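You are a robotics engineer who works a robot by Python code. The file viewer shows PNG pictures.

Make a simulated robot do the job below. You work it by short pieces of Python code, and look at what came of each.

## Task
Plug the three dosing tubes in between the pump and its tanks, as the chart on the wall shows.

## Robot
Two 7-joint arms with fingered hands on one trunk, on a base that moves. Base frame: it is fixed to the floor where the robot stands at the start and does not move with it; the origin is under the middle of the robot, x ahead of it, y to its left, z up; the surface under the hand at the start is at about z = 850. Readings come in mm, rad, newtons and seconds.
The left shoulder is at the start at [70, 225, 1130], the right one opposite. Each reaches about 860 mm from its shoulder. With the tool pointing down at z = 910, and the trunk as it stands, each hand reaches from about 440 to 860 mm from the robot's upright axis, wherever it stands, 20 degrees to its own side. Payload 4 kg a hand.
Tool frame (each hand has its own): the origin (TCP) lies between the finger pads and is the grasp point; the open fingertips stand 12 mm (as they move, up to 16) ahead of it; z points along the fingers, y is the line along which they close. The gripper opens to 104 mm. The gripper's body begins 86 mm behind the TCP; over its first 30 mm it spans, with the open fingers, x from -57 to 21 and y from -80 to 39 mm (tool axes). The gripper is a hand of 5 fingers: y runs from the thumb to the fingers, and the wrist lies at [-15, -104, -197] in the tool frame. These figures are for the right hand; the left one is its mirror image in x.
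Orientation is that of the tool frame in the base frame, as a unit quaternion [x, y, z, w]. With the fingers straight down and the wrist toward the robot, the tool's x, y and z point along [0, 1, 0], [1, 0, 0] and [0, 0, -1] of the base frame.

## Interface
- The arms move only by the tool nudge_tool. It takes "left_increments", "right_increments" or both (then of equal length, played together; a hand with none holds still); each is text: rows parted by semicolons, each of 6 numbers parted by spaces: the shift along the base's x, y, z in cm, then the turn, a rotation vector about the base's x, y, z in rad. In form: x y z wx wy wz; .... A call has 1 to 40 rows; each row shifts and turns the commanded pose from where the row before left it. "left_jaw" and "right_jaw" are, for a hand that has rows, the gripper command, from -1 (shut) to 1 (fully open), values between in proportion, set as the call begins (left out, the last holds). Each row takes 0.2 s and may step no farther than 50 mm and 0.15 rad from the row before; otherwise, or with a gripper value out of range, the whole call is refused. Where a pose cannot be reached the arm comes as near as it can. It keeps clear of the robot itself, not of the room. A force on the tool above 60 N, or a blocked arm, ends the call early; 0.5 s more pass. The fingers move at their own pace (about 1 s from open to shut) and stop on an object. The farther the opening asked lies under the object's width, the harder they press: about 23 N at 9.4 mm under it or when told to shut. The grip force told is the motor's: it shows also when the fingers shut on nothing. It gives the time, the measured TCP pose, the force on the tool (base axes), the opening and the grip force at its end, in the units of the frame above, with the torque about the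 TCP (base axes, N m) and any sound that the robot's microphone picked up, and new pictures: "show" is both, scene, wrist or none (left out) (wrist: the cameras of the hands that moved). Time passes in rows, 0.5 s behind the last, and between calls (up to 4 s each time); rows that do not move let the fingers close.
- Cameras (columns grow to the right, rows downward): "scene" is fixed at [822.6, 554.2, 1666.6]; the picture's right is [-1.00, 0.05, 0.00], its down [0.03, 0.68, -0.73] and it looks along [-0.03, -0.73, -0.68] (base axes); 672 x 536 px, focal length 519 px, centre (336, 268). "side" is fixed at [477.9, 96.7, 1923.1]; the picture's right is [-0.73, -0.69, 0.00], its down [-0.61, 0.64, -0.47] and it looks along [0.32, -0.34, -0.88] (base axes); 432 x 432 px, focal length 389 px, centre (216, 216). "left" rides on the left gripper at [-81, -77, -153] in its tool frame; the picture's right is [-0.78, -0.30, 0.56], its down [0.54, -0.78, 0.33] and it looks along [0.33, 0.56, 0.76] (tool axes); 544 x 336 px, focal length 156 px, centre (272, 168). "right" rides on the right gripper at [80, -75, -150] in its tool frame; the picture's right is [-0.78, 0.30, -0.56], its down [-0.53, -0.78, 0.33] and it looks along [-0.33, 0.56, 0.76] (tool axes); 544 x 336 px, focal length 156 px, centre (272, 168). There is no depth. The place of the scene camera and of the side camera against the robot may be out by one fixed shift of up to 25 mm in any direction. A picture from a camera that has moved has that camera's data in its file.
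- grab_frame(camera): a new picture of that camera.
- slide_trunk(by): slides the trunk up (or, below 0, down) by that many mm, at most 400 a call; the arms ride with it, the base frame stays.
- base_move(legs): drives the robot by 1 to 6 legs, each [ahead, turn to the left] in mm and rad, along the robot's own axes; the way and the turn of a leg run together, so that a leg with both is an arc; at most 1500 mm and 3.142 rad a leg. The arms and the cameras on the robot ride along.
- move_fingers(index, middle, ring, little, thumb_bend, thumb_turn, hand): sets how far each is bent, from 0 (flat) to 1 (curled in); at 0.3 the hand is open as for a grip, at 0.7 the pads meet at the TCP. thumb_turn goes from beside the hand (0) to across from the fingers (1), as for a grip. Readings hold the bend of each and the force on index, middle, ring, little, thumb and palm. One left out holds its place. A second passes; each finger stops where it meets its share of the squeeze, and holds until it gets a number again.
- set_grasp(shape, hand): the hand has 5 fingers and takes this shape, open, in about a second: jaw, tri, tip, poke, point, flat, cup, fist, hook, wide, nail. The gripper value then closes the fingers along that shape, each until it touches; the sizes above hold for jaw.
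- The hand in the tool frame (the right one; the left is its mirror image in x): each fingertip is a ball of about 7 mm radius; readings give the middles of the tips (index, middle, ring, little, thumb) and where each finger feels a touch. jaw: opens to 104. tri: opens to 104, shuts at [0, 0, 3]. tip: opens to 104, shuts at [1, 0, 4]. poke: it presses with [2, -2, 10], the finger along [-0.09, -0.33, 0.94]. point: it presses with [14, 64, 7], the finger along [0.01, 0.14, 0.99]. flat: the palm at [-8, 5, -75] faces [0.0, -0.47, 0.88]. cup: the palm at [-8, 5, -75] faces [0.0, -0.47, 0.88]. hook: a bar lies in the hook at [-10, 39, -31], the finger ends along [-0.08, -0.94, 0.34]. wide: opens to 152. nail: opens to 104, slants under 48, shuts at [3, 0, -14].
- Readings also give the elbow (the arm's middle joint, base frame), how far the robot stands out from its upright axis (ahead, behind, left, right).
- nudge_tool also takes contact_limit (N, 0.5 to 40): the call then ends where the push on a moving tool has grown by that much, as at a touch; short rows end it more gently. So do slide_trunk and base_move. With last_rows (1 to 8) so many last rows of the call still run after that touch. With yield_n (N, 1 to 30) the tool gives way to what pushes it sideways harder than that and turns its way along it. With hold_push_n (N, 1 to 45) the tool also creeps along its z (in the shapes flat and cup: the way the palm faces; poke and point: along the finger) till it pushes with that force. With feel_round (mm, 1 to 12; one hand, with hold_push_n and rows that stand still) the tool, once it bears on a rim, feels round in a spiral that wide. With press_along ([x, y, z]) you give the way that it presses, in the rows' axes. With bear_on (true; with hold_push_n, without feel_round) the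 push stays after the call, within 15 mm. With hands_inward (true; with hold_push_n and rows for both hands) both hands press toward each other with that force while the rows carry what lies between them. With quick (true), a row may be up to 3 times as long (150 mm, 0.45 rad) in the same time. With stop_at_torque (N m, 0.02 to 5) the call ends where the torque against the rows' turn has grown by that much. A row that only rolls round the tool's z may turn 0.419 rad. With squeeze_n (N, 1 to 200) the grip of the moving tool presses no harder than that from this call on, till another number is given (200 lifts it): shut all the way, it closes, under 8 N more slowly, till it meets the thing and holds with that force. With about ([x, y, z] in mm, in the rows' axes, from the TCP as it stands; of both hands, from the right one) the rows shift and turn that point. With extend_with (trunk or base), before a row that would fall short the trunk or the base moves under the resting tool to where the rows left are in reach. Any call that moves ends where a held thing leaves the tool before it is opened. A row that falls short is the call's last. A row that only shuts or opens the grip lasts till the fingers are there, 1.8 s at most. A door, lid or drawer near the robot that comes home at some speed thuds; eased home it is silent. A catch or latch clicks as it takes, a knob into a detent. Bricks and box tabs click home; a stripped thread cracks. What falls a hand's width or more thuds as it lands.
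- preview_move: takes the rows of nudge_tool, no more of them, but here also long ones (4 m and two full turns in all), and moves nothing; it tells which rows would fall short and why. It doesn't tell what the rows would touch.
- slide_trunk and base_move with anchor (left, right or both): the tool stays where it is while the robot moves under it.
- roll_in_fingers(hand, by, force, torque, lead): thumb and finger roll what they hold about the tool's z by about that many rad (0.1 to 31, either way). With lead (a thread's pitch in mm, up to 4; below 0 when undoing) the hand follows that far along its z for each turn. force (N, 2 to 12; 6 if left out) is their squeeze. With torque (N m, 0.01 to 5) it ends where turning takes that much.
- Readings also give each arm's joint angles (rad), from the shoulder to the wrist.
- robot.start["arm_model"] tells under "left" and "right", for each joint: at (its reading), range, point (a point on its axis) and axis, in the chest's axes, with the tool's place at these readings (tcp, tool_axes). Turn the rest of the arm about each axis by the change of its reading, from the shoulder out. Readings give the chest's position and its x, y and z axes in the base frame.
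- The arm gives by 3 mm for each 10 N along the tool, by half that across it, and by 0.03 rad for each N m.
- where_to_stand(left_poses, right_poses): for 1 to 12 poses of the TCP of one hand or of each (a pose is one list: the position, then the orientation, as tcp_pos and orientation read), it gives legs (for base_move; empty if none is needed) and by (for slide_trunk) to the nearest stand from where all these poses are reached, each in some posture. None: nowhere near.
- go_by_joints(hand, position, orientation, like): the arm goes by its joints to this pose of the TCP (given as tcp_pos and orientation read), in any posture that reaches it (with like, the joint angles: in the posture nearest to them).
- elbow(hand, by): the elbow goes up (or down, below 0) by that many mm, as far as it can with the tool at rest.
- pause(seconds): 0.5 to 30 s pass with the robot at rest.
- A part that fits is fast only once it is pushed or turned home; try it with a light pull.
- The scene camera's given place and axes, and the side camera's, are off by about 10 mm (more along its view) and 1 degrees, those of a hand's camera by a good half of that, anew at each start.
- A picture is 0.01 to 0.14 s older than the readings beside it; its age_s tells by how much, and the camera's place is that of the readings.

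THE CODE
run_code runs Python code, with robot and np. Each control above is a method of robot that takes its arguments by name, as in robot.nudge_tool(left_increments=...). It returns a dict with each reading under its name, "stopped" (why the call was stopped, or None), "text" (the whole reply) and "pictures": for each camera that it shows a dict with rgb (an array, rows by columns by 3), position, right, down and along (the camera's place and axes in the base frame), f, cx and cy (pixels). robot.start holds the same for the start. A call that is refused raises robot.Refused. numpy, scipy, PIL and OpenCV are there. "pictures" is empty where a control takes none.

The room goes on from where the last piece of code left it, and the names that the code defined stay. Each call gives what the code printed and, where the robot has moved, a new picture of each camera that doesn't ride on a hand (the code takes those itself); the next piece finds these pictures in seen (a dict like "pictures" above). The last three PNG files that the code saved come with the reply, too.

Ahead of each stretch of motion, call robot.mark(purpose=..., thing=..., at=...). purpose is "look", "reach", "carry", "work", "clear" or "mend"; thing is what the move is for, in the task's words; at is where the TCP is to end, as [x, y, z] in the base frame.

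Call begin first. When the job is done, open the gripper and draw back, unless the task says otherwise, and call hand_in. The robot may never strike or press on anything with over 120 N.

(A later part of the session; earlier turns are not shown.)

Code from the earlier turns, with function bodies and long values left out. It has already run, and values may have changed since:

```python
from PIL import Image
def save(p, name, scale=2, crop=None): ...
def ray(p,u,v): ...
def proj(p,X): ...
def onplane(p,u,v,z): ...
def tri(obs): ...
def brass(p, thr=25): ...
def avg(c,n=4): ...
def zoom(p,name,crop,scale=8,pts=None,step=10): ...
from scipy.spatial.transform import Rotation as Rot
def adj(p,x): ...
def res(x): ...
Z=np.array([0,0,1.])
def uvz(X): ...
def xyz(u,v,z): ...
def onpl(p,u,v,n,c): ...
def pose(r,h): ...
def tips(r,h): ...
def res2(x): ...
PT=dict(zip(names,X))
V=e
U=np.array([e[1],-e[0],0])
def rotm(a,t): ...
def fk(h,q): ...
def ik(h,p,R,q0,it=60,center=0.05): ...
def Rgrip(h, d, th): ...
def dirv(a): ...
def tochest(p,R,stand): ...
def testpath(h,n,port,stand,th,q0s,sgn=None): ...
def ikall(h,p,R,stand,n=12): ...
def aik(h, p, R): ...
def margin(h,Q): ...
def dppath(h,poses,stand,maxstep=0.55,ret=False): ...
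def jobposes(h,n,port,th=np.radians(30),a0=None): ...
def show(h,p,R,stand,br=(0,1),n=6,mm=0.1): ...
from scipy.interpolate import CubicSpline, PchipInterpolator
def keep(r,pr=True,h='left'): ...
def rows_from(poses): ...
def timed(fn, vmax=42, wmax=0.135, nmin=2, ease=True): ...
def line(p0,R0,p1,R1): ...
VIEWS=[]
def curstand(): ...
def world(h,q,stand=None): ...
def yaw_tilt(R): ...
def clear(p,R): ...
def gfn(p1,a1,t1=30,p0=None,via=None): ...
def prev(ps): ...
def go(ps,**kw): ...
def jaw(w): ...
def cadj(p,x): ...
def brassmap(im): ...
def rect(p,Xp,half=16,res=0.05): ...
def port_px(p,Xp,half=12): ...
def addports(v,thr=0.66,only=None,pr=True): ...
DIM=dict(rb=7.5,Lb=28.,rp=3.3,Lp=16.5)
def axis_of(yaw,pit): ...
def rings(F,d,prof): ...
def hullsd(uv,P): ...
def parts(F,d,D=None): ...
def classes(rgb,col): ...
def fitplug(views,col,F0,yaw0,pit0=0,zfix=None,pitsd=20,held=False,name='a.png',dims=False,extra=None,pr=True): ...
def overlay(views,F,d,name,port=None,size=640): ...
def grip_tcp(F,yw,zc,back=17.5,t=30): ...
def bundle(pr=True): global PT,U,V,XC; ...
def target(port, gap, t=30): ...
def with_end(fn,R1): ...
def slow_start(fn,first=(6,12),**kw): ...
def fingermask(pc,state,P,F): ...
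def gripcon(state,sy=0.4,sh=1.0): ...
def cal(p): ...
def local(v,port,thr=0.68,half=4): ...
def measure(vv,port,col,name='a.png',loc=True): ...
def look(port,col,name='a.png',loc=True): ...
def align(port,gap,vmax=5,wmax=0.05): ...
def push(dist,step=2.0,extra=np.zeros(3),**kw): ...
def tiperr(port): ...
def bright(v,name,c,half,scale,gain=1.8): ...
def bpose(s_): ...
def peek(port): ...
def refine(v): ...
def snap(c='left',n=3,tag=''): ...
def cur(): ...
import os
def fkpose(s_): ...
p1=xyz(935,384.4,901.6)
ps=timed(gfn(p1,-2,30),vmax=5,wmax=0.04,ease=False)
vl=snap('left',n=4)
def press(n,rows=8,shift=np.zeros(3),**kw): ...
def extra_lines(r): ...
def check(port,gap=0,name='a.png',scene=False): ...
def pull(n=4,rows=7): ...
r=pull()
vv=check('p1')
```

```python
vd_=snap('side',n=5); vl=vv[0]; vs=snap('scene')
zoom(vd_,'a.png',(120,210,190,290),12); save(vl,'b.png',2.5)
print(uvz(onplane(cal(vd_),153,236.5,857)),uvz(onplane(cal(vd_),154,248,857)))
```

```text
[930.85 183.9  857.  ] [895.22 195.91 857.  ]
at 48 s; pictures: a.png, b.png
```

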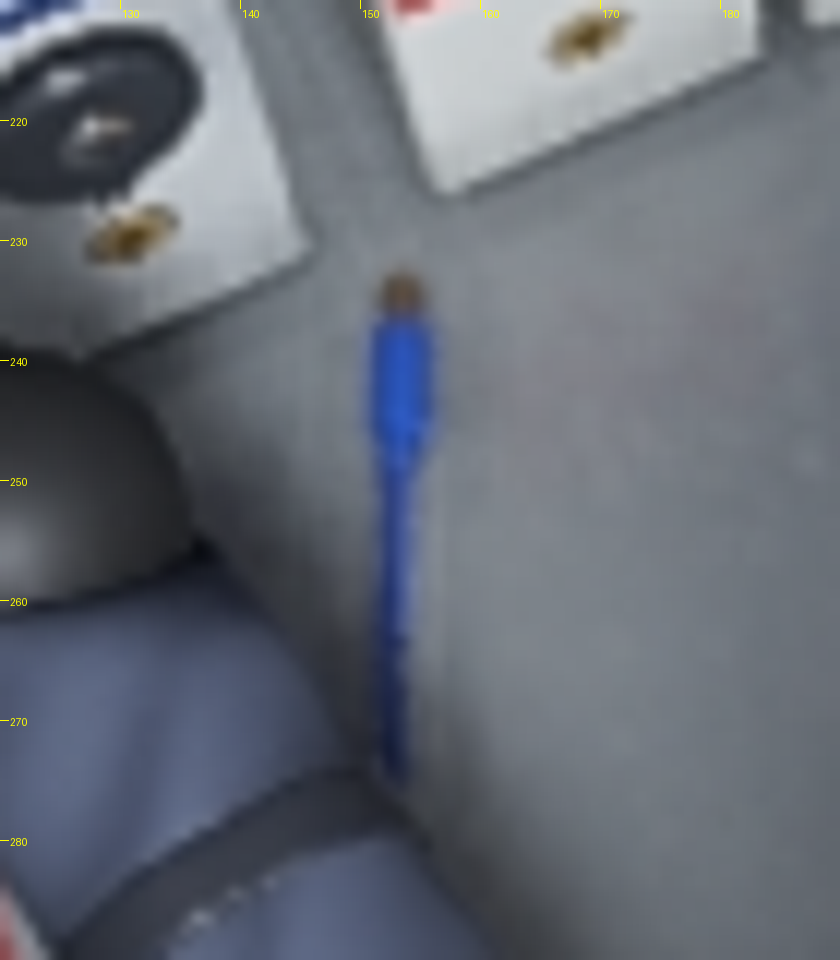

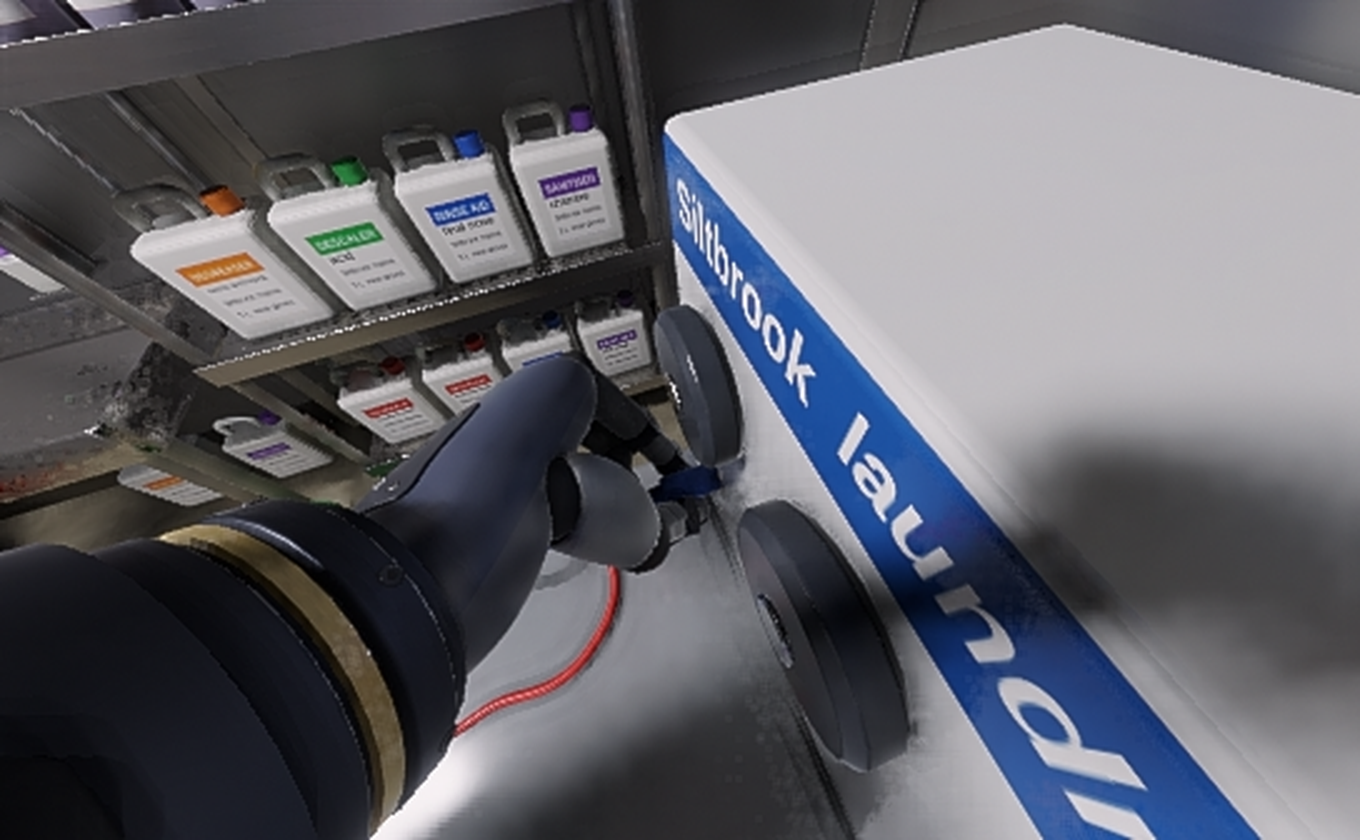

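```python
Fb,yw,_=fitplug([vd_],'b',xyz(927,185,856.5),-22,zfix=856.5,pitsd=0.3,name=None)
def spline(pts,a1,t1=30,aprof=None):
    # smooth path through waypoints (first = now); yaw/tilt blended along it
    p,R=cur(); P=np.array([p]+list(pts)); d=np.r_[0,np.cumsum(np.linalg.norm(np.diff(P,axis=0),axis=1)**0.5)]; d/=d[-1]
    cs=CubicSpline(d,P,bc_type='natural') if len(P)>2 else (lambda s:P[0]+(P[1]-P[0])*s)
    g=gfn(P[-1],a1,t1)
    aprof=aprof or (lambda s:s*s*(3-2*s))
    return lambda s:(cs(s),g(aprof(s))[1])
def showpath(ps):
    for p,R in ps: print(uvz(p).round(),np.round(yaw_tilt(R)),end=' | ')
    print()
def release(w=34):
    return keep(robot.nudge_tool(left_increments='0 0 0 0 0 0',left_jaw=jaw(w)))
robot.mark(purpose='clear',thing='blue dosing tube, plug in pump port 1',at=list(map(float,xyz(915,383,935))))
r=release()
pG=grip_tcp(Fb,yw,859.5); print(uvz(pG))
ps=timed(spline([xyz(918,380,932),xyz(893,300,950),pG+Z*52-U*8,pG+Z*28],yw),vmax=32,wmax=0.1); showpath(ps)
robot.mark(purpose='reach',thing='blue dosing tube, second plug',at=list(map(float,pG)))
r=go(ps); print(uvz(cur()[0]))
vl=snap('left',tag='above b2'); vs=snap('scene',tag='above b2'); save(vl,'b.png',2.5)
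addports(vl)
Fb,yw,_=fitplug([vl],'b',Fb,yw,zfix=856.5,pitsd=0.3,held=True,name='a.png')
```

```text
front uvz [928.06 183.89 856.5 ] yaw -23.3 pitch -0.0 dims [ 7.5  28.2   3.45 15.8 ] sd [0.54 0.51 0.2  1.47 0.3 ]
t 50.7 stop None | uvz [940.9 382.  896.3] F(uvz) [-0.3 -0.4  0.3] w 34.0 g 0.1 q [ 0.13  0.47  0.64  1.28 -0.32 -1.13  1.69] elb [ 516.  239. 1047.]
[910.17 192.02 862.42]
[940. 383. 896.] [-2. 30.] | [935. 384. 905.] [-2. 30.] | [923. 384. 924.] [-4. 30.] | [909. 366. 942.] [-7. 30.] | [899. 339. 949.] [-9. 30.] | [894. 309. 950.] [-12.  30.] | [892. 280. 948.] [-14.  30.] | [893. 250. 942.] [-17.  30.] | [895. 222. 933.] [-19.  30.] | [901. 196. 919.] [-21.  30.] | [907. 189. 900.] [-23.  30.] | [910. 192. 890.] [-23.  30.] | 
t 53.3 stop None | uvz [907.8 192.2 890.8] F(uvz) [0.5 1.1 0. ] w 34.0 g 0.0 q [ 0.03  0.26  0.41  1.64 -0.33 -1.18  1.59] elb [ 461.  193. 1014.]
[907.17 192.81 891.54]
left above b2 [('p2', 0.77, [-1.2, 1.0]), ('p3', 0.84, [-0.6, 1.0]), ('tD', 0.93, [0.0, 1.0]), ('tS', 0.95, [0.2, 0.6])]
front uvz [927.48 184.77 856.6 ] yaw -26.1 pitch -0.2 dims [ 7.5  28.2   3.45 15.8 ] sd [0.16 0.15 0.2  0.6  0.29]
at 53 s; pictures: scene, side, b.png, a.png
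```

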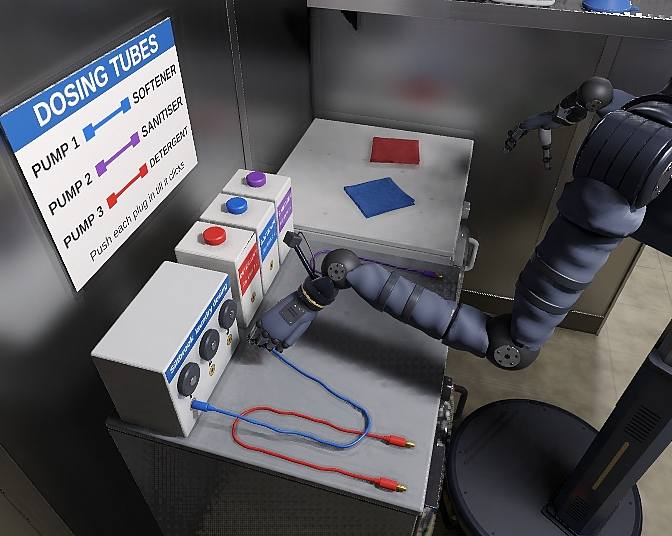

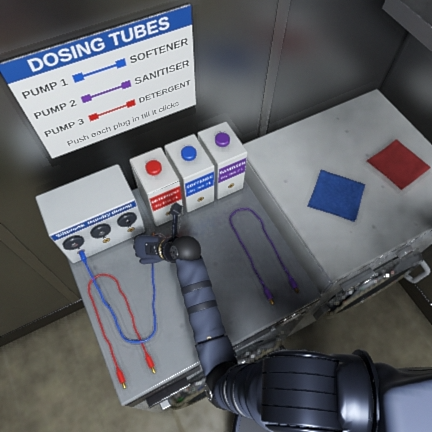

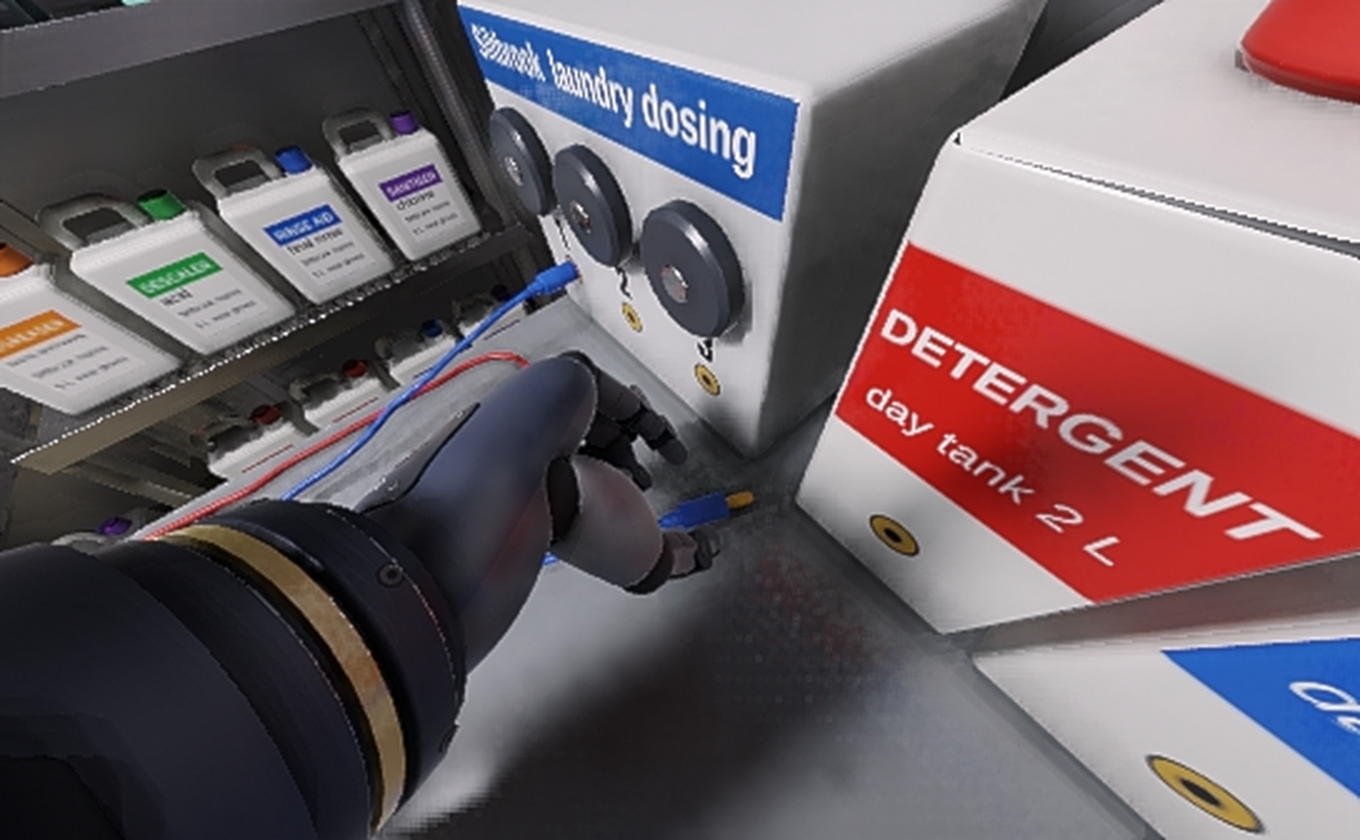

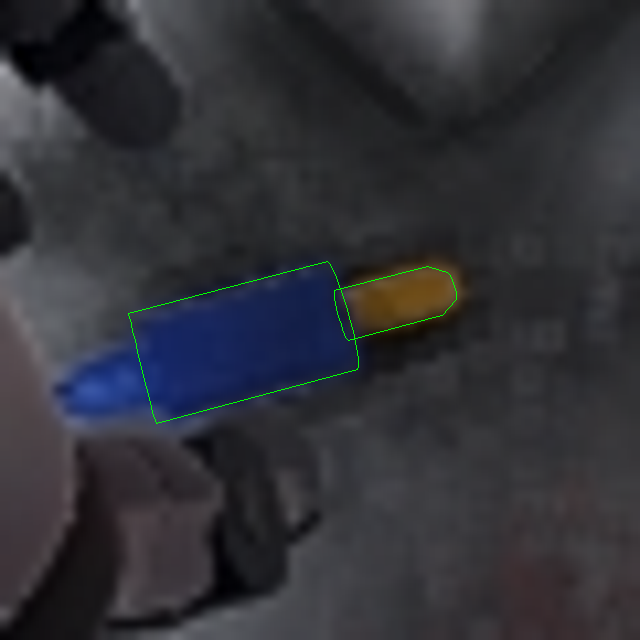

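```python
pG=grip_tcp(Fb,yw,857.0,back=18.5); print(uvz(pG))
ps=timed(gfn(pG,yw,via=[pG+Z*14]),vmax=9,wmax=0.05); showpath(ps)
r=go(ps); print(uvz(cur()[0]),r['left_fingertips'],r['left_finger forces'],r.get('left_touch'))
vl=snap('left'); Fb2=fitplug([vl],'b',Fb,yw,zfix=856.5,pitsd=0.3,held=True,name='a.png'); p,R=cur(); print(R.T@(Fb2[0]-p),uvz(p+np.array(r['left_fingertips'])[[0,4]]@R.T))
```

```text
[909.12 194.2  859.92]
[907. 193. 892.] [-23.  30.] | [907. 193. 889.] [-23.  30.] | [908. 193. 883.] [-24.  30.] | [909. 194. 876.] [-25.  30.] | [909. 194. 868.] [-25.  30.] | [909. 194. 863.] [-26.  30.] | [909. 194. 860.] [-26.  30.] | 
t 54.8 stop None | uvz [910.2 194.1 862.2] F(uvz) [-2.1 -0.7  4.5] w 34.5 g 0.1 q [ 0.01  0.28  0.4   1.55 -0.3  -1.07  1.59] elb [ 458.  202. 1013.]
[909.49 194.6  863.25] [[0.3, 25.3, 3.7], [8.9, -3.9, -47.3], [25.2, -7.2, -54.5], [35.8, -8.6, -61.5], [0.3, -25.6, 3.1]] [0.1, 0.0, 0.1, 0.1, 5.2, 0.0] [None, None, None, None, [5.2, -27.4, 11.1]]
front uvz [927.64 184.04 856.62] yaw -24.3 pitch -0.2 dims [ 7.5  28.2   3.45 15.8 ] sd [0.14 0.12 0.2  0.44 0.29]
[-14.79  -1.48  16.25] [[922.06 216.61 859.84]
 [899.38 171.04 860.47]]
at 55 s; pictures: scene, side, a.png
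```

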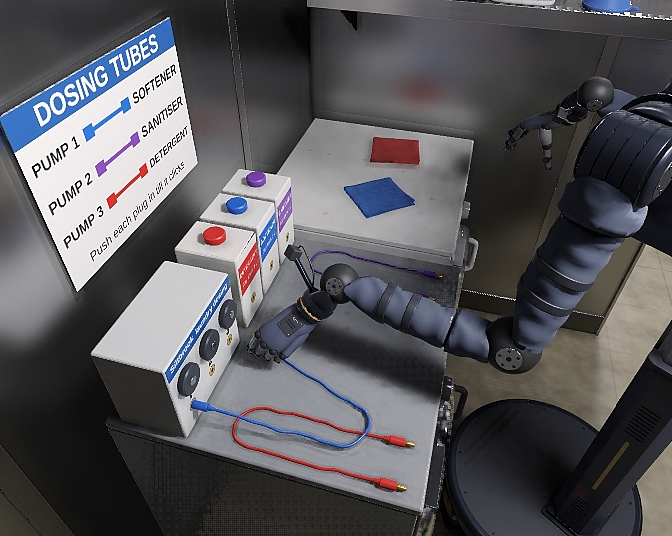

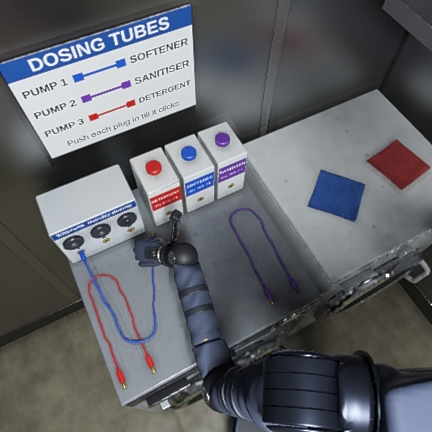

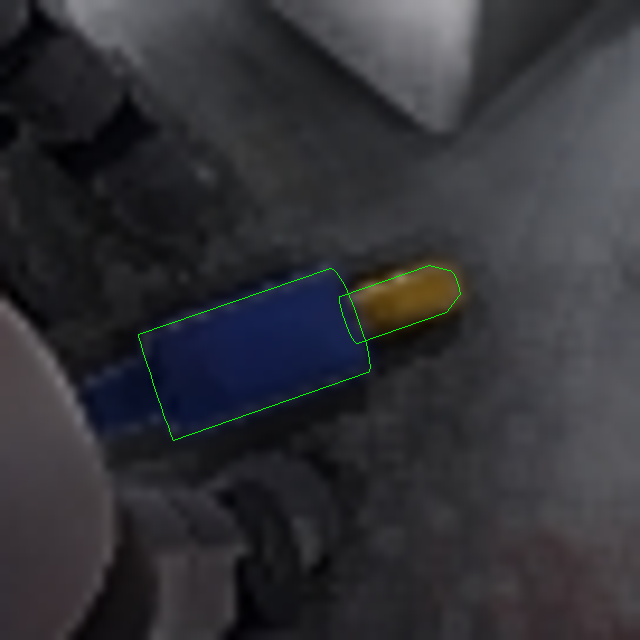

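```python
p,R=cur(); dpl=dirv(yw); piv=p+R@np.array([0,-12,3.])
def rollfn(ang):
    return lambda s:(piv+Rot.from_rotvec(dpl*ang*s).as_matrix()@(p-piv),Rot.from_rotvec(dpl*ang*s).as_matrix()@R)
f=rollfn(-0.09); q,Rq=f(1); print(uvz(q+np.array(r['left_fingertips'])[[0,4]]@Rq.T))
r=go(timed(f,vmax=5,wmax=0.05,ease=False)); print(r['left_finger forces'])
def pinch():
    r=keep(robot.nudge_tool(left_increments='0 0 0 0 0 0',left_jaw=-1)); p,R=cur(); T=np.array(r['left_fingertips'])[[0,4]]
    print('   ',T.tolist(),r['left_finger forces'],r.get('left_touch'),uvz(p+T@R.T).round(1).tolist()); extra_lines(r); return r
r=pinch()
vl=snap('left'); Fb2=fitplug([vl],'b',Fb,yw,zfix=856.8,pitsd=0.3,held=True,name='a.png'); p,R=cur()
HOLD={'F':R.T@(Fb2[0]-p),'d':R.T@axis_of(Fb2[1],Fb2[2])}; print(HOLD)
```

```text
[[921.96 216.4  856.49]
 [899.4  171.07 861.7 ]]
t 55.5 stop None | uvz [909.4 196.6 863.7] F(uvz) [-1.4  2.2  9.1] w 34.5 g 0.0 q [ 0.02  0.3   0.43  1.54 -0.2  -1.09  1.55] elb [ 462.  202. 1019.]
[9.2, 0.0, 0.1, 0.0, 0.0, 0.0]
t 57.7 stop None | uvz [911.1 195.8 862.6] F(uvz) [2.2 1.  8.1] w 8.4 g 23.0 q [ 0.02  0.3   0.43  1.54 -0.19 -1.09  1.55] elb [ 462.  202. 1019.]
    [[-1.6, 12.8, 4.1], [0.3, -8.4, 3.4]] [25.8, 0.0, 0.1, 0.1, 22.3, 0.0] [[-0.1, 10.1, 6.4], None, None, None, [-0.1, -3.9, 4.7]] [[919.4, 205.3, 859.3], [908.2, 187.2, 860.7]]
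   >> []
front uvz [930.76 188.9  856.86] yaw -25.9 pitch -0.0 dims [ 7.5  28.2   3.45 15.8 ] sd [0.15 0.13 0.2  0.53 0.29]
{'F': array([-15.04,   3.34,  15.69]), 'd': array([-0.86,  0.01,  0.51])}
at 58 s; pictures: scene, side, a.png
```

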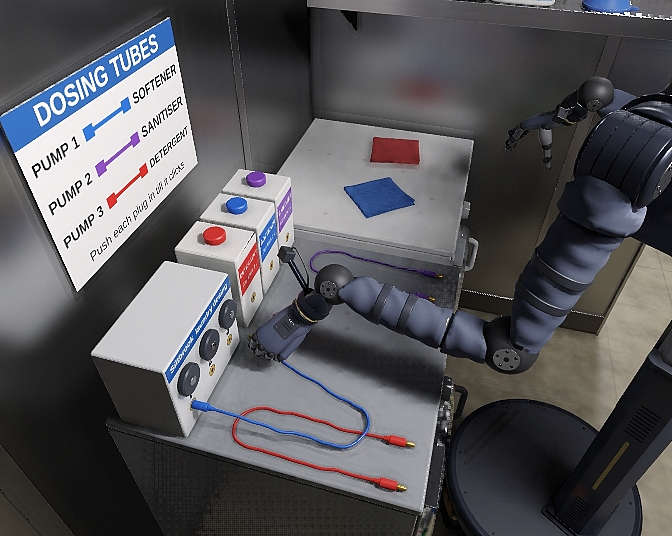

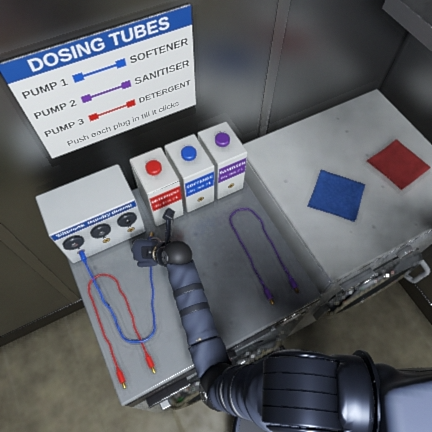

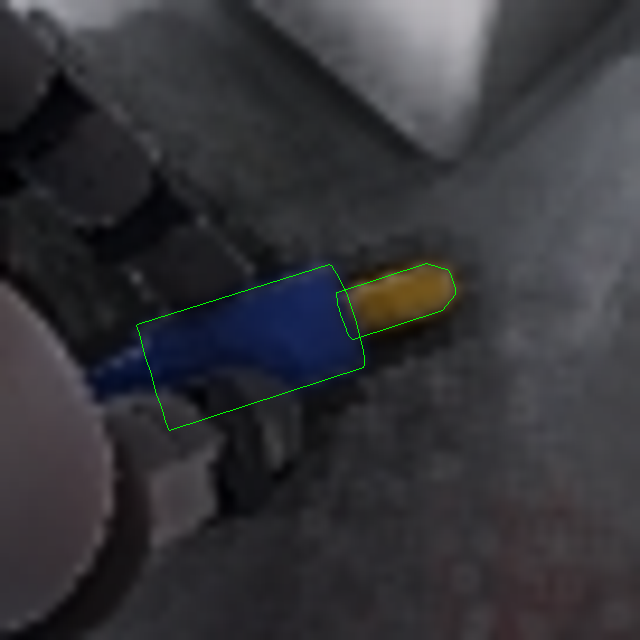

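```python
HOLD['F'][1]=1.0
p,R=cur(); p1,R1=target('tS',12)
fn=with_end(spline([p+Z*22-U*6,xyz(885,110,908),p1-U*22+V*4+Z*2,p1],0),R1)
ps=timed(fn,vmax=26,wmax=0.10); showpath(ps)
robot.mark(purpose='carry',thing='blue dosing tube, plug to the softener tank',at=list(map(float,p1)))
r=go(ps); print(uvz(cur()[0]),uvz(p1),r['left_fingertips'][0],r['left_fingertips'][4],r['left_finger forces'],r.get('left_touch'))
def fingermask(pc,state,P,F):
    p,R=bpose(state); T=np.array(state['left_fingertips']); m=np.zeros(P.shape[:-1],bool)
    side=np.sign((pc['position']-p)@R[:,1])
    caps=[(T[0],T[0]+np.array([-3,16,-20]),9.5),(T[0]+np.array([-3,16,-20]),T[0]+np.array([-7,28,-42]),12.),(T[0]+np.array([-7,28,-42]),np.array([-13,25,-80]),13.),(T[0]+np.array([12,16,-25]),T[0]+np.array([40,16,-35]),14.)] if side>0 else [(T[4],T[4]+np.array([0,-9,-16]),10.),(T[4]+np.array([0,-9,-16]),T[4]+np.array([0,-22,-50]),12.)]
    for a,b,rad in caps:
        for s in np.linspace(0,1,10):
            X_=p+R@(a+(b-a)*s); m|=np.linalg.norm(P-proj(pc,X_),axis=-1)<rad*pc['f']/((X_-pc['position'])@pc['along'])*1.08+0.5
    return m
def gripcon(state,sy=0.5,sh=1.2):
    p,R=bpose(state); T=np.array(state['left_fingertips']); tc=state.get('left_touch')
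    c=(T[0]+T[4])/2
    if tc and tc[0] is not None and tc[4] is not None:
        ct=(np.array(tc[0])+np.array(tc[4]))/2; c=np.array([c[0],ct[1],c[2]+2.0*(ct[2]-c[2])])
    cw=p+R@c
    def ex(F,d):
        e=(F+d*((cw-F)@d))-cw; y=R[:,1]; h=np.cross(d,y)
        return [e@y/sy*3,(e@h+0.8)/sh*3]
    return ex
F,d,vv=look('tS','b')
```

```text
[911. 196. 863.] [-26.  30.] | [909. 198. 871.] [-26.  30.] | [904. 194. 887.] [-24.  30.] | [898. 175. 897.] [-21.  30.] | [892. 153. 903.] [-18.  30.] | [888. 130. 906.] [-16.  30.] | [885. 107. 908.] [-13.  30.] | [882.  84. 909.] [-11.  30.] | [880.  60. 910.] [-8. 30.] | [881.  37. 909.] [-6. 30.] | [887.  15. 908.] [-3. 30.] | [902.   8. 906.] [-1. 30.] | [910.   9. 906.] [-0. 30.] | 
t 59.1 stop stopped in row 5 (left hand): the held thing left the tool; the commanded pose is now the measured one | uvz [898.4 174.5 890.4] F(uvz) [-0.4  0.7 -0.4] w 0.1 g 6.5 q [ 0.05  0.24  0.4   1.66 -0.32 -1.26  1.62] elb [ 459.  185. 1012.]
[898.34 173.53 891.14] [910.18   8.77 905.73] [-0.3, 8.1, 3.9] [0.3, -5.8, 2.7] [0.0, 0.1, 0.0, 0.1, 0.1, 0.0] None
port match [(0.94, [0.0, 1.6]), (0.81, [0.0, -0.2])]
front uvz [913.87 168.   883.8 ] yaw -20.8 pitch -8.3 dims [ 7.5  28.2   3.45 15.8 ] sd [0.17 0.22 0.57 0.74 1.72]
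tip - port (uvz) [-30.42 152.81 -18.29] in tool [-10.71   0.89  14.5 ] [-0.79  0.01  0.62] was [-15.04   1.    15.69] [-0.86  0.01  0.51]
at 59 s; pictures: scene, side, a.png
```

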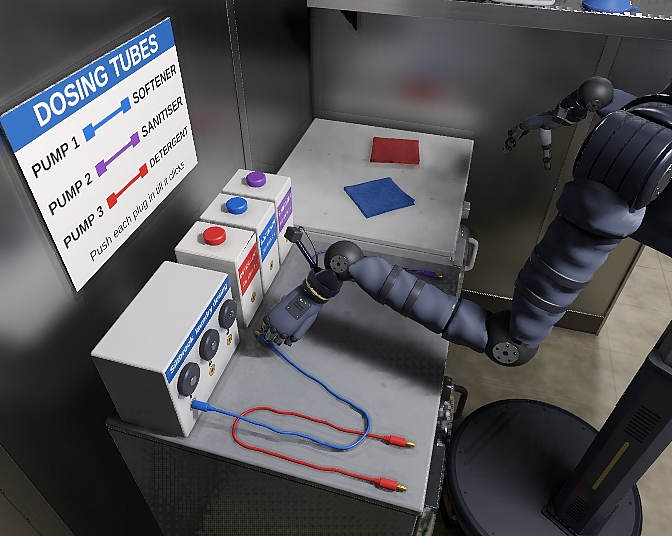

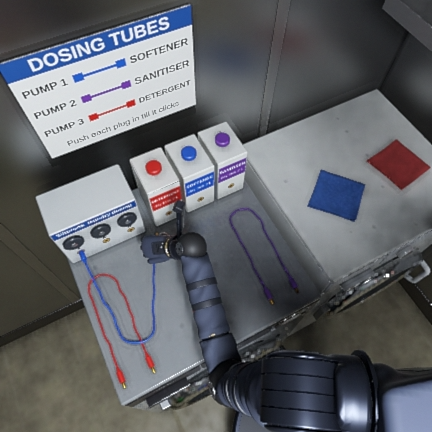

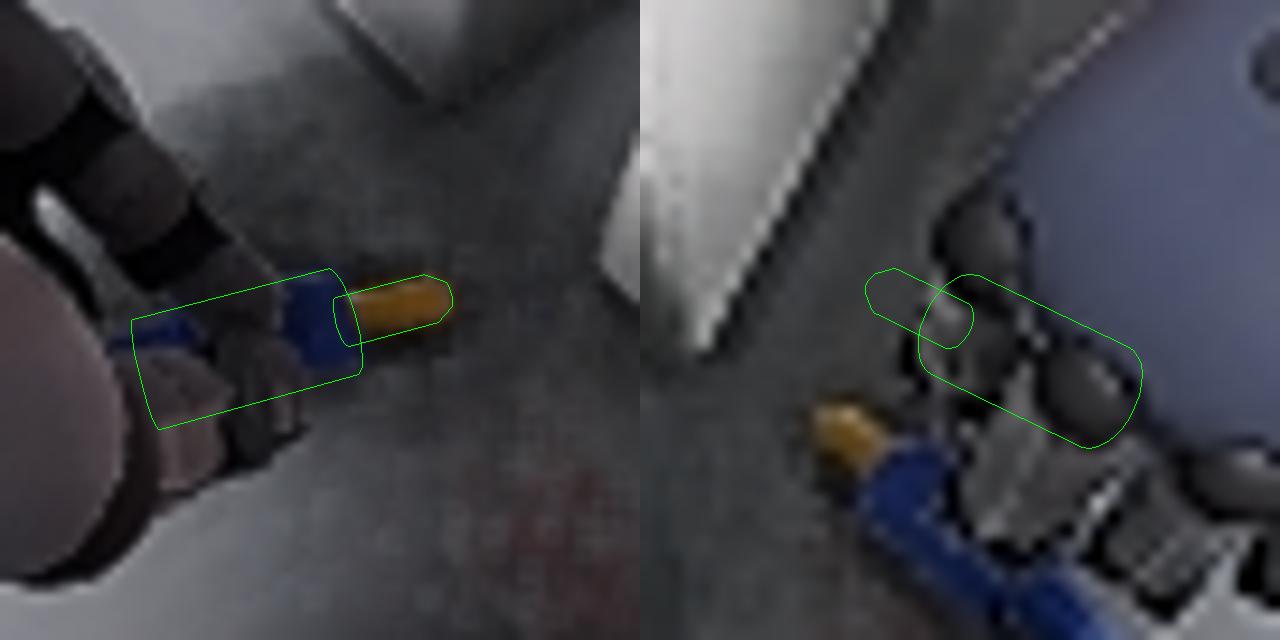

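```python
for v in vv: v.pop('shift',None)
vd_=snap('side')
Fb,yw,pit=fitplug(vv,'b',xyz(926,183,857),-28,pitsd=0.5,held=True,name='a.png')
pG=grip_tcp(Fb,yw,857.5,back=18); print(uvz(pG))
robot.mark(purpose='mend',thing='blue dosing tube, take the slipped second plug again',at=list(map(float,pG)))
ps=timed(gfn(pG+Z*16,yw),vmax=6,wmax=0.05,ease=False); showpath(ps)
r=go(ps,left_jaw=jaw(32)); print(uvz(cur()[0]))
vl=snap('left'); Fb,yw,pit=fitplug([vl],'b',Fb,yw,zfix=Fb[2],pitsd=0.3,held=True,name='b.png')
```

```text
front uvz [922.53 175.77 854.51] yaw -23.2 pitch 0.2 dims [ 7.5  28.2   3.45 15.8 ] sd [0.2  0.18 0.44 0.63 0.48]
[904.17 184.07 860.42]
[898. 174. 891.] [-21.  30.] | [900. 176. 887.] [-21.  30.] | [901. 179. 884.] [-22.  30.] | [903. 181. 880.] [-23.  30.] | [904. 184. 876.] [-23.  30.] | 
t 60.3 stop None | uvz [902.4 184.7 874.4] F(uvz) [0.7 0.4 0.8] w 32.0 g 0.1 q [ 0.02  0.26  0.38  1.6  -0.36 -1.15  1.63] elb [ 457.  192. 1011.]
[902.91 185.34 874.83]
front uvz [922.37 177.54 854.63] yaw -29.1 pitch 0.0 dims [ 7.5  28.2   3.45 15.8 ] sd [0.14 0.14 0.2  0.49 0.3 ]
at 60 s; pictures: scene, side, a.png, b.png
```

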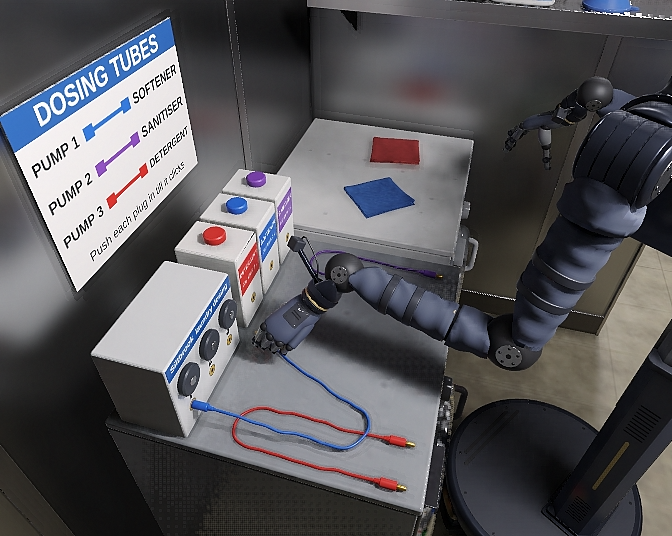

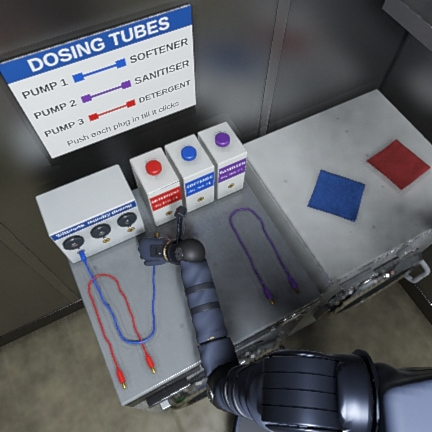

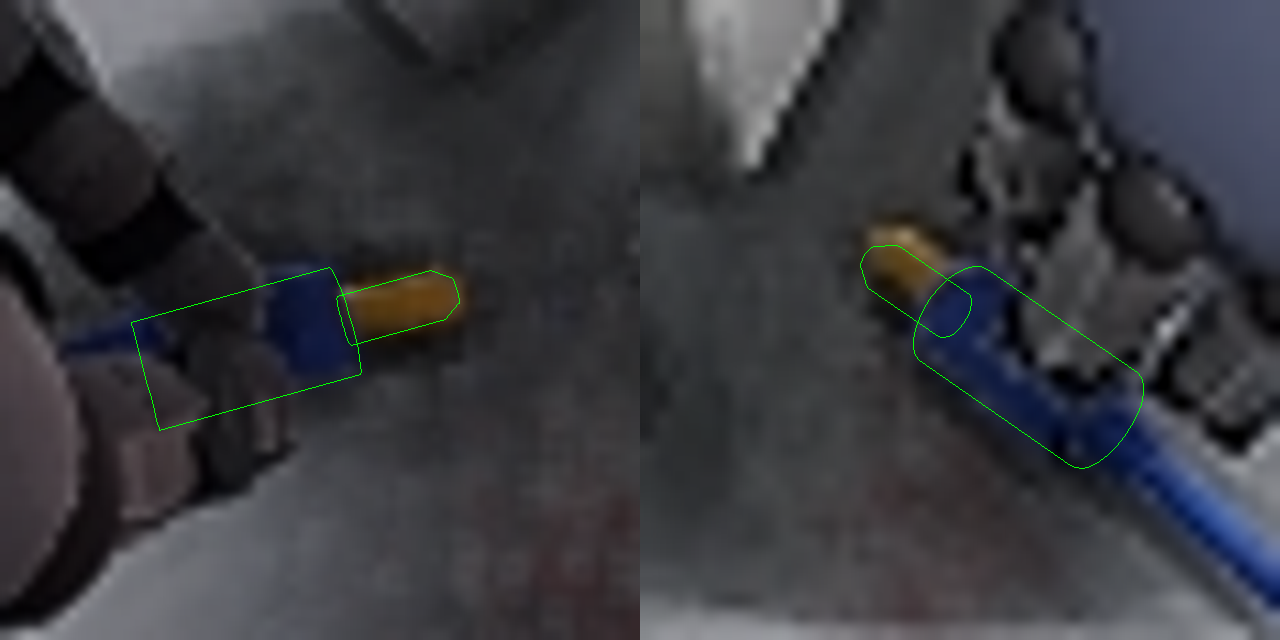

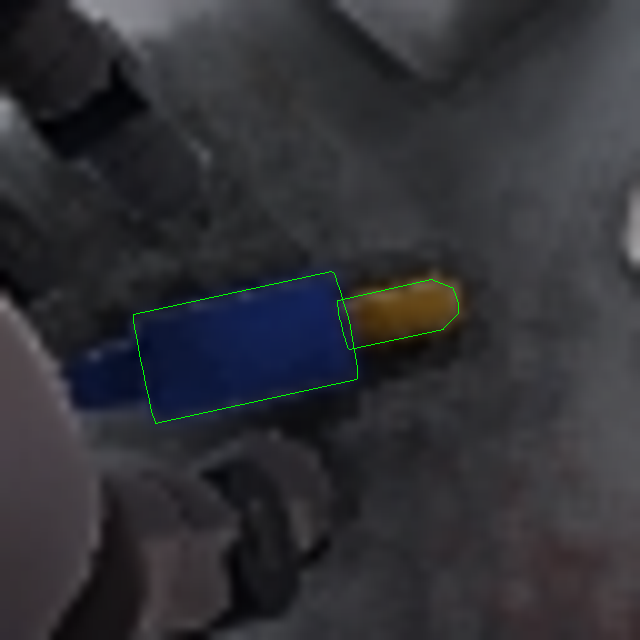

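```python
def descend_pinch(Fb,yw,col,sq=9,back=18):
    pG=grip_tcp(Fb,yw,856.0,back=back)
    ps=timed(gfn(pG,yw,via=[pG+Z*9]),vmax=5,wmax=0.05,ease=False)
    r=go(ps,contact_limit=2.5); p,R=cur(); print('   down',uvz(p),'want',uvz(pG),r['left_finger forces'])
    vl=snap('left'); F1=fitplug([vl],col,Fb,yw,zfix=857,pitsd=0.3,held=True,name='a.png'); loc=R.T@(F1[0]-p); print('   plug in tool',loc)
    if p[2]>865.5 or abs(loc[1])>5 or not -19<loc[0]<-9: print('NOT PINCHED'); return None
    r=keep(robot.nudge_tool(left_increments='0 0 0 0 0 0',left_jaw=-1,squeeze_n=sq)); p,R=cur(); T=np.array(r['left_fingertips'])[[0,4]]
    print('   ',T.tolist(),r['left_finger forces'],r.get('left_touch'),uvz(p+T@R.T).round(1).tolist()); extra_lines(r)
    vl=snap('left'); F2=fitplug([vl],col,F1[0],yw,zfix=857,pitsd=0.3,held=True,name='b.png')
    HOLD.update(F=R.T@(F2[0]-p),d=R.T@axis_of(F2[1],F2[2])); print(HOLD); return r
Fb,yw,pit=fitplug([vl],'b',Fb,yw,zfix=857,pitsd=0.3,held=True,name=None)
r=descend_pinch(Fb,yw+1,'b')
```

```text
front uvz [921.64 176.78 857.11] yaw -29.1 pitch 0.0 dims [ 7.5  28.2   3.45 15.8 ] sd [0.14 0.14 0.2  0.48 0.3 ]
t 61.8 stop stopped in row 4 (left hand): the force on the tool changed by as much as was asked; the commanded pose now lies on the row's line, as far along as the tool got | uvz [905.5 185.7 862.5] F(uvz) [ 0.2 -0.6  1.1] w 32.1 g 0.1 q [-0.    0.28  0.38  1.57 -0.31 -1.07  1.6 ] elb [ 453.  201. 1012.]
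   down [905.59 186.25 864.16] want [904.06 186.63 858.92] [0.1, 0.0, 0.0, 0.0, 0.5, 0.1]
front uvz [921.75 176.64 857.2 ] yaw -29.2 pitch 0.1 dims [ 7.5  28.2   3.45 15.8 ] sd [0.14 0.13 0.2  0.45 0.3 ]
   plug in tool [-12.73  -1.2   15.44]
t 63.5 stop None | uvz [905.3 185.8 862.5] F(uvz) [-0.2 -0.1  0.3] w 10.8 g 3.9 q [-0.    0.28  0.38  1.57 -0.31 -1.07  1.6 ] elb [ 451.  201. 1013.]
    [[-2.0, 11.8, 4.2], [-0.4, -13.0, 2.5]] [3.5, 0.0, 0.0, 0.0, 3.7, 0.1] [[0.1, 7.4, 5.0], None, None, None, [-0.1, -6.8, 4.1]] [[914.3, 194.5, 861.6], [901.0, 173.4, 862.2]]
   >> []
front uvz [922.45 176.56 857.07] yaw -32.1 pitch 0.1 dims [ 7.5  28.2   3.45 15.8 ] sd [0.15 0.14 0.2  0.54 0.3 ]
{'F': array([-13.1 ,  -0.43,  15.86]), 'd': array([-0.86, -0.09,  0.5 ])}
at 64 s; pictures: scene, side, a.png, b.png
```

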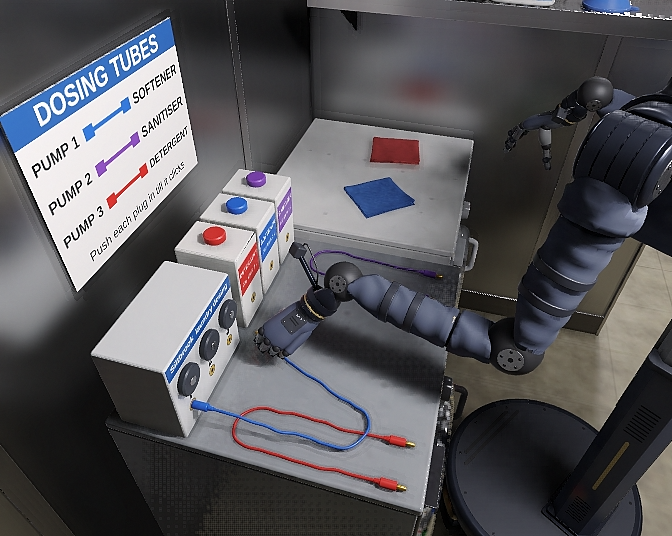

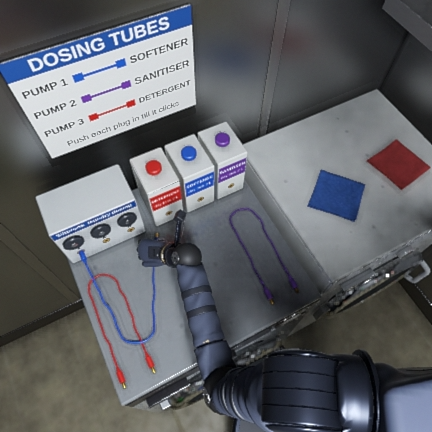

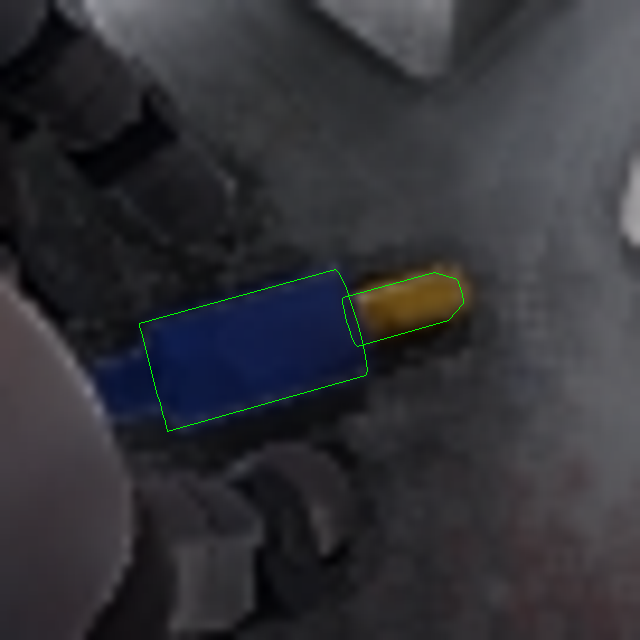

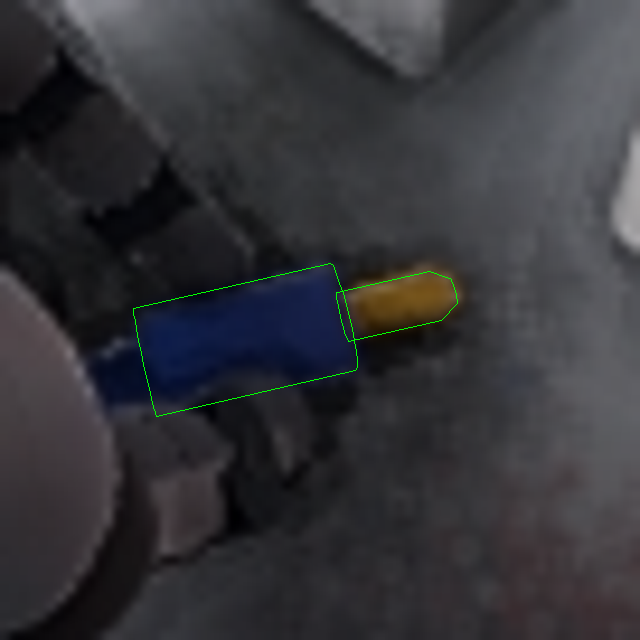

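```python
STATES=[]
for v in VIEWS:
    if v['state']['time']>15 and not any(v['state'] is x for x in STATES): STATES.append(v['state'])
_keep0=keep
def keep(r,pr=True,h='left'):
    STATES.append(r); return _keep0(r,pr,h)
_FK={}
def fkres(s_):
    if id(s_) not in _FK:
        p,R=fkpose(s_); p0,R0=pose(s_,'left'); _FK[id(s_)]=(s_,p,R,np.r_[p0-p,Rot.from_matrix(R0@R.T).as_rotvec()])
    return _FK[id(s_)]
def bpose(s_):
    _,p,R,e0=fkres(s_); q=np.array(s_['left_joint angles'])
    Es=np.array([fkres(x)[3] for x in STATES if x is not s_]); Qs=np.array([x['left_joint angles'] for x in STATES if x is not s_])
    w=np.exp(-0.5*(np.linalg.norm(Qs-q,axis=1)/0.35)**2)+0.01
    e=(w@Es+e0)/(w.sum()+1); e=0.72*e+0.28*e0
    return p+e[:3],Rot.from_rotvec(e[3:]).as_matrix()@R
for x in STATES: print(x['time'],uvz(fkres(x)[3][:3]),end='; ')
p,R=cur(); print(uvz(p)); 
HOLD['F']=np.array([-13.6,0.3,14.3]); HOLD['d']=np.array([-0.866,0,0.5])
p1,R1=target('tS',12)
fn=with_end(spline([p+Z*22-U*4,xyz(887,105,906),p1-U*20+V*5+Z*1,p1],0),R1)
def slowfirst(fn,s0,n0,**kw):
    a=[fn(s) for s in s0*(np.linspace(0,1,n0+1)**1.4)]
    return a[:-1]+timed(lambda s:fn(s0+(1-s0)*s),**kw)
ps=slowfirst(fn,0.10,3,vmax=22,wmax=0.09); showpath(ps)
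robot.mark(purpose='carry',thing='blue dosing tube, plug to the softener tank',at=list(map(float,p1)))
r=go(ps); print(uvz(cur()[0]),uvz(p1),r['left_fingertips'][0],r['left_fingertips'][4],r['left_finger forces'],r.get('left_touch'))
if r['stopped'] is None: F,d,vv=look('tS','b')
```

```text
16.8 [0.51 0.44 0.42]; 19.1 [-0.09  0.01 -0.12]; 21.6 [-1.63 -0.38  0.59]; 23.7 [-1.45 -0.52  0.76]; 26.8 [0.82 0.14 0.61]; 28.0 [-0.64  0.81  0.6 ]; 30.1 [-0.85 -0.97  0.63]; 31.1 [ 0.09 -0.52  1.89]; 33.7 [1.25 0.21 1.29]; 36.4 [ 0.   -0.92  0.12]; 38.1 [-0.3  -0.09 -0.95]; 41.5 [-0.6  -0.48  1.97]; 42.4 [0.03 0.64 0.68]; 44.6 [0.68 0.16 1.44]; 46.6 [-0.38 -0.   -1.54]; 48.2 [ 1.95  1.24 -0.87]; 53.3 [ 0.4  -0.84 -0.25]; 54.8 [ 0.51 -0.71 -0.64]; 57.7 [0.05 0.14 0.11]; 59.1 [-0.34  1.07 -0.25]; 60.3 [-1.1  -0.87  0.14]; 61.8 [-0.5  -0.77 -1.4 ]; 63.5 [-0.63 -0.08 -1.46]; [905.7  185.69 863.5 ]
[906. 186. 864.] [-27.  30.] | [905. 187. 867.] [-27.  30.] | [905. 188. 871.] [-27.  30.] | [904. 188. 877.] [-26.  30.] | [902. 187. 884.] [-25.  30.] | [899. 175. 893.] [-23.  30.] | [895. 156. 899.] [-20.  30.] | [891. 136. 903.] [-18.  30.] | [888. 116. 905.] [-15.  30.] | [886.  96. 907.] [-13.  30.] | [885.  75. 907.] [-10.  30.] | [884.  55. 907.] [-8. 30.] | [885.  34. 907.] [-5. 30.] | [892.  15. 906.] [-2. 30.] | [905.   9. 906.] [-0. 30.] | [912.   9. 905.] [ 0. 30.] | 
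t 67.0 stop None | uvz [911.4   9.  905.1] F(uvz) [-0.5  0.7 -0.5] w 9.7 g 3.8 q [ 0.45  0.14 -0.09  1.28 -0.64 -1.69  2.25] elb [ 544.   77. 1043.]
[911.24   8.79 905.35] [912.17   9.33 905.39] [-0.7, 11.7, 4.5] [0.4, -14.0, 2.6] [3.3, 0.0, 0.0, 0.0, 3.2, 0.0] [[-0.6, 5.9, 4.8], None, None, None, [-0.5, -7.8, 4.9]]
port match [(0.77, [-1.0, 3.2]), (0.77, [0.4, 0.4])]
front uvz [930.1    6.08 900.03] yaw -6.0 pitch 3.9 dims [ 7.5  28.2   3.45 15.8 ] sd [0.14 0.13 0.26 0.51 1.03]
tip - port (uvz) [-13.13  -5.21   1.31] in tool [-13.67  -2.71  14.05] [-0.89 -0.11  0.44] was [-13.6   0.3  14.3] [-0.87  0.    0.5 ]
at 67 s; pictures: scene, side, a.png
```

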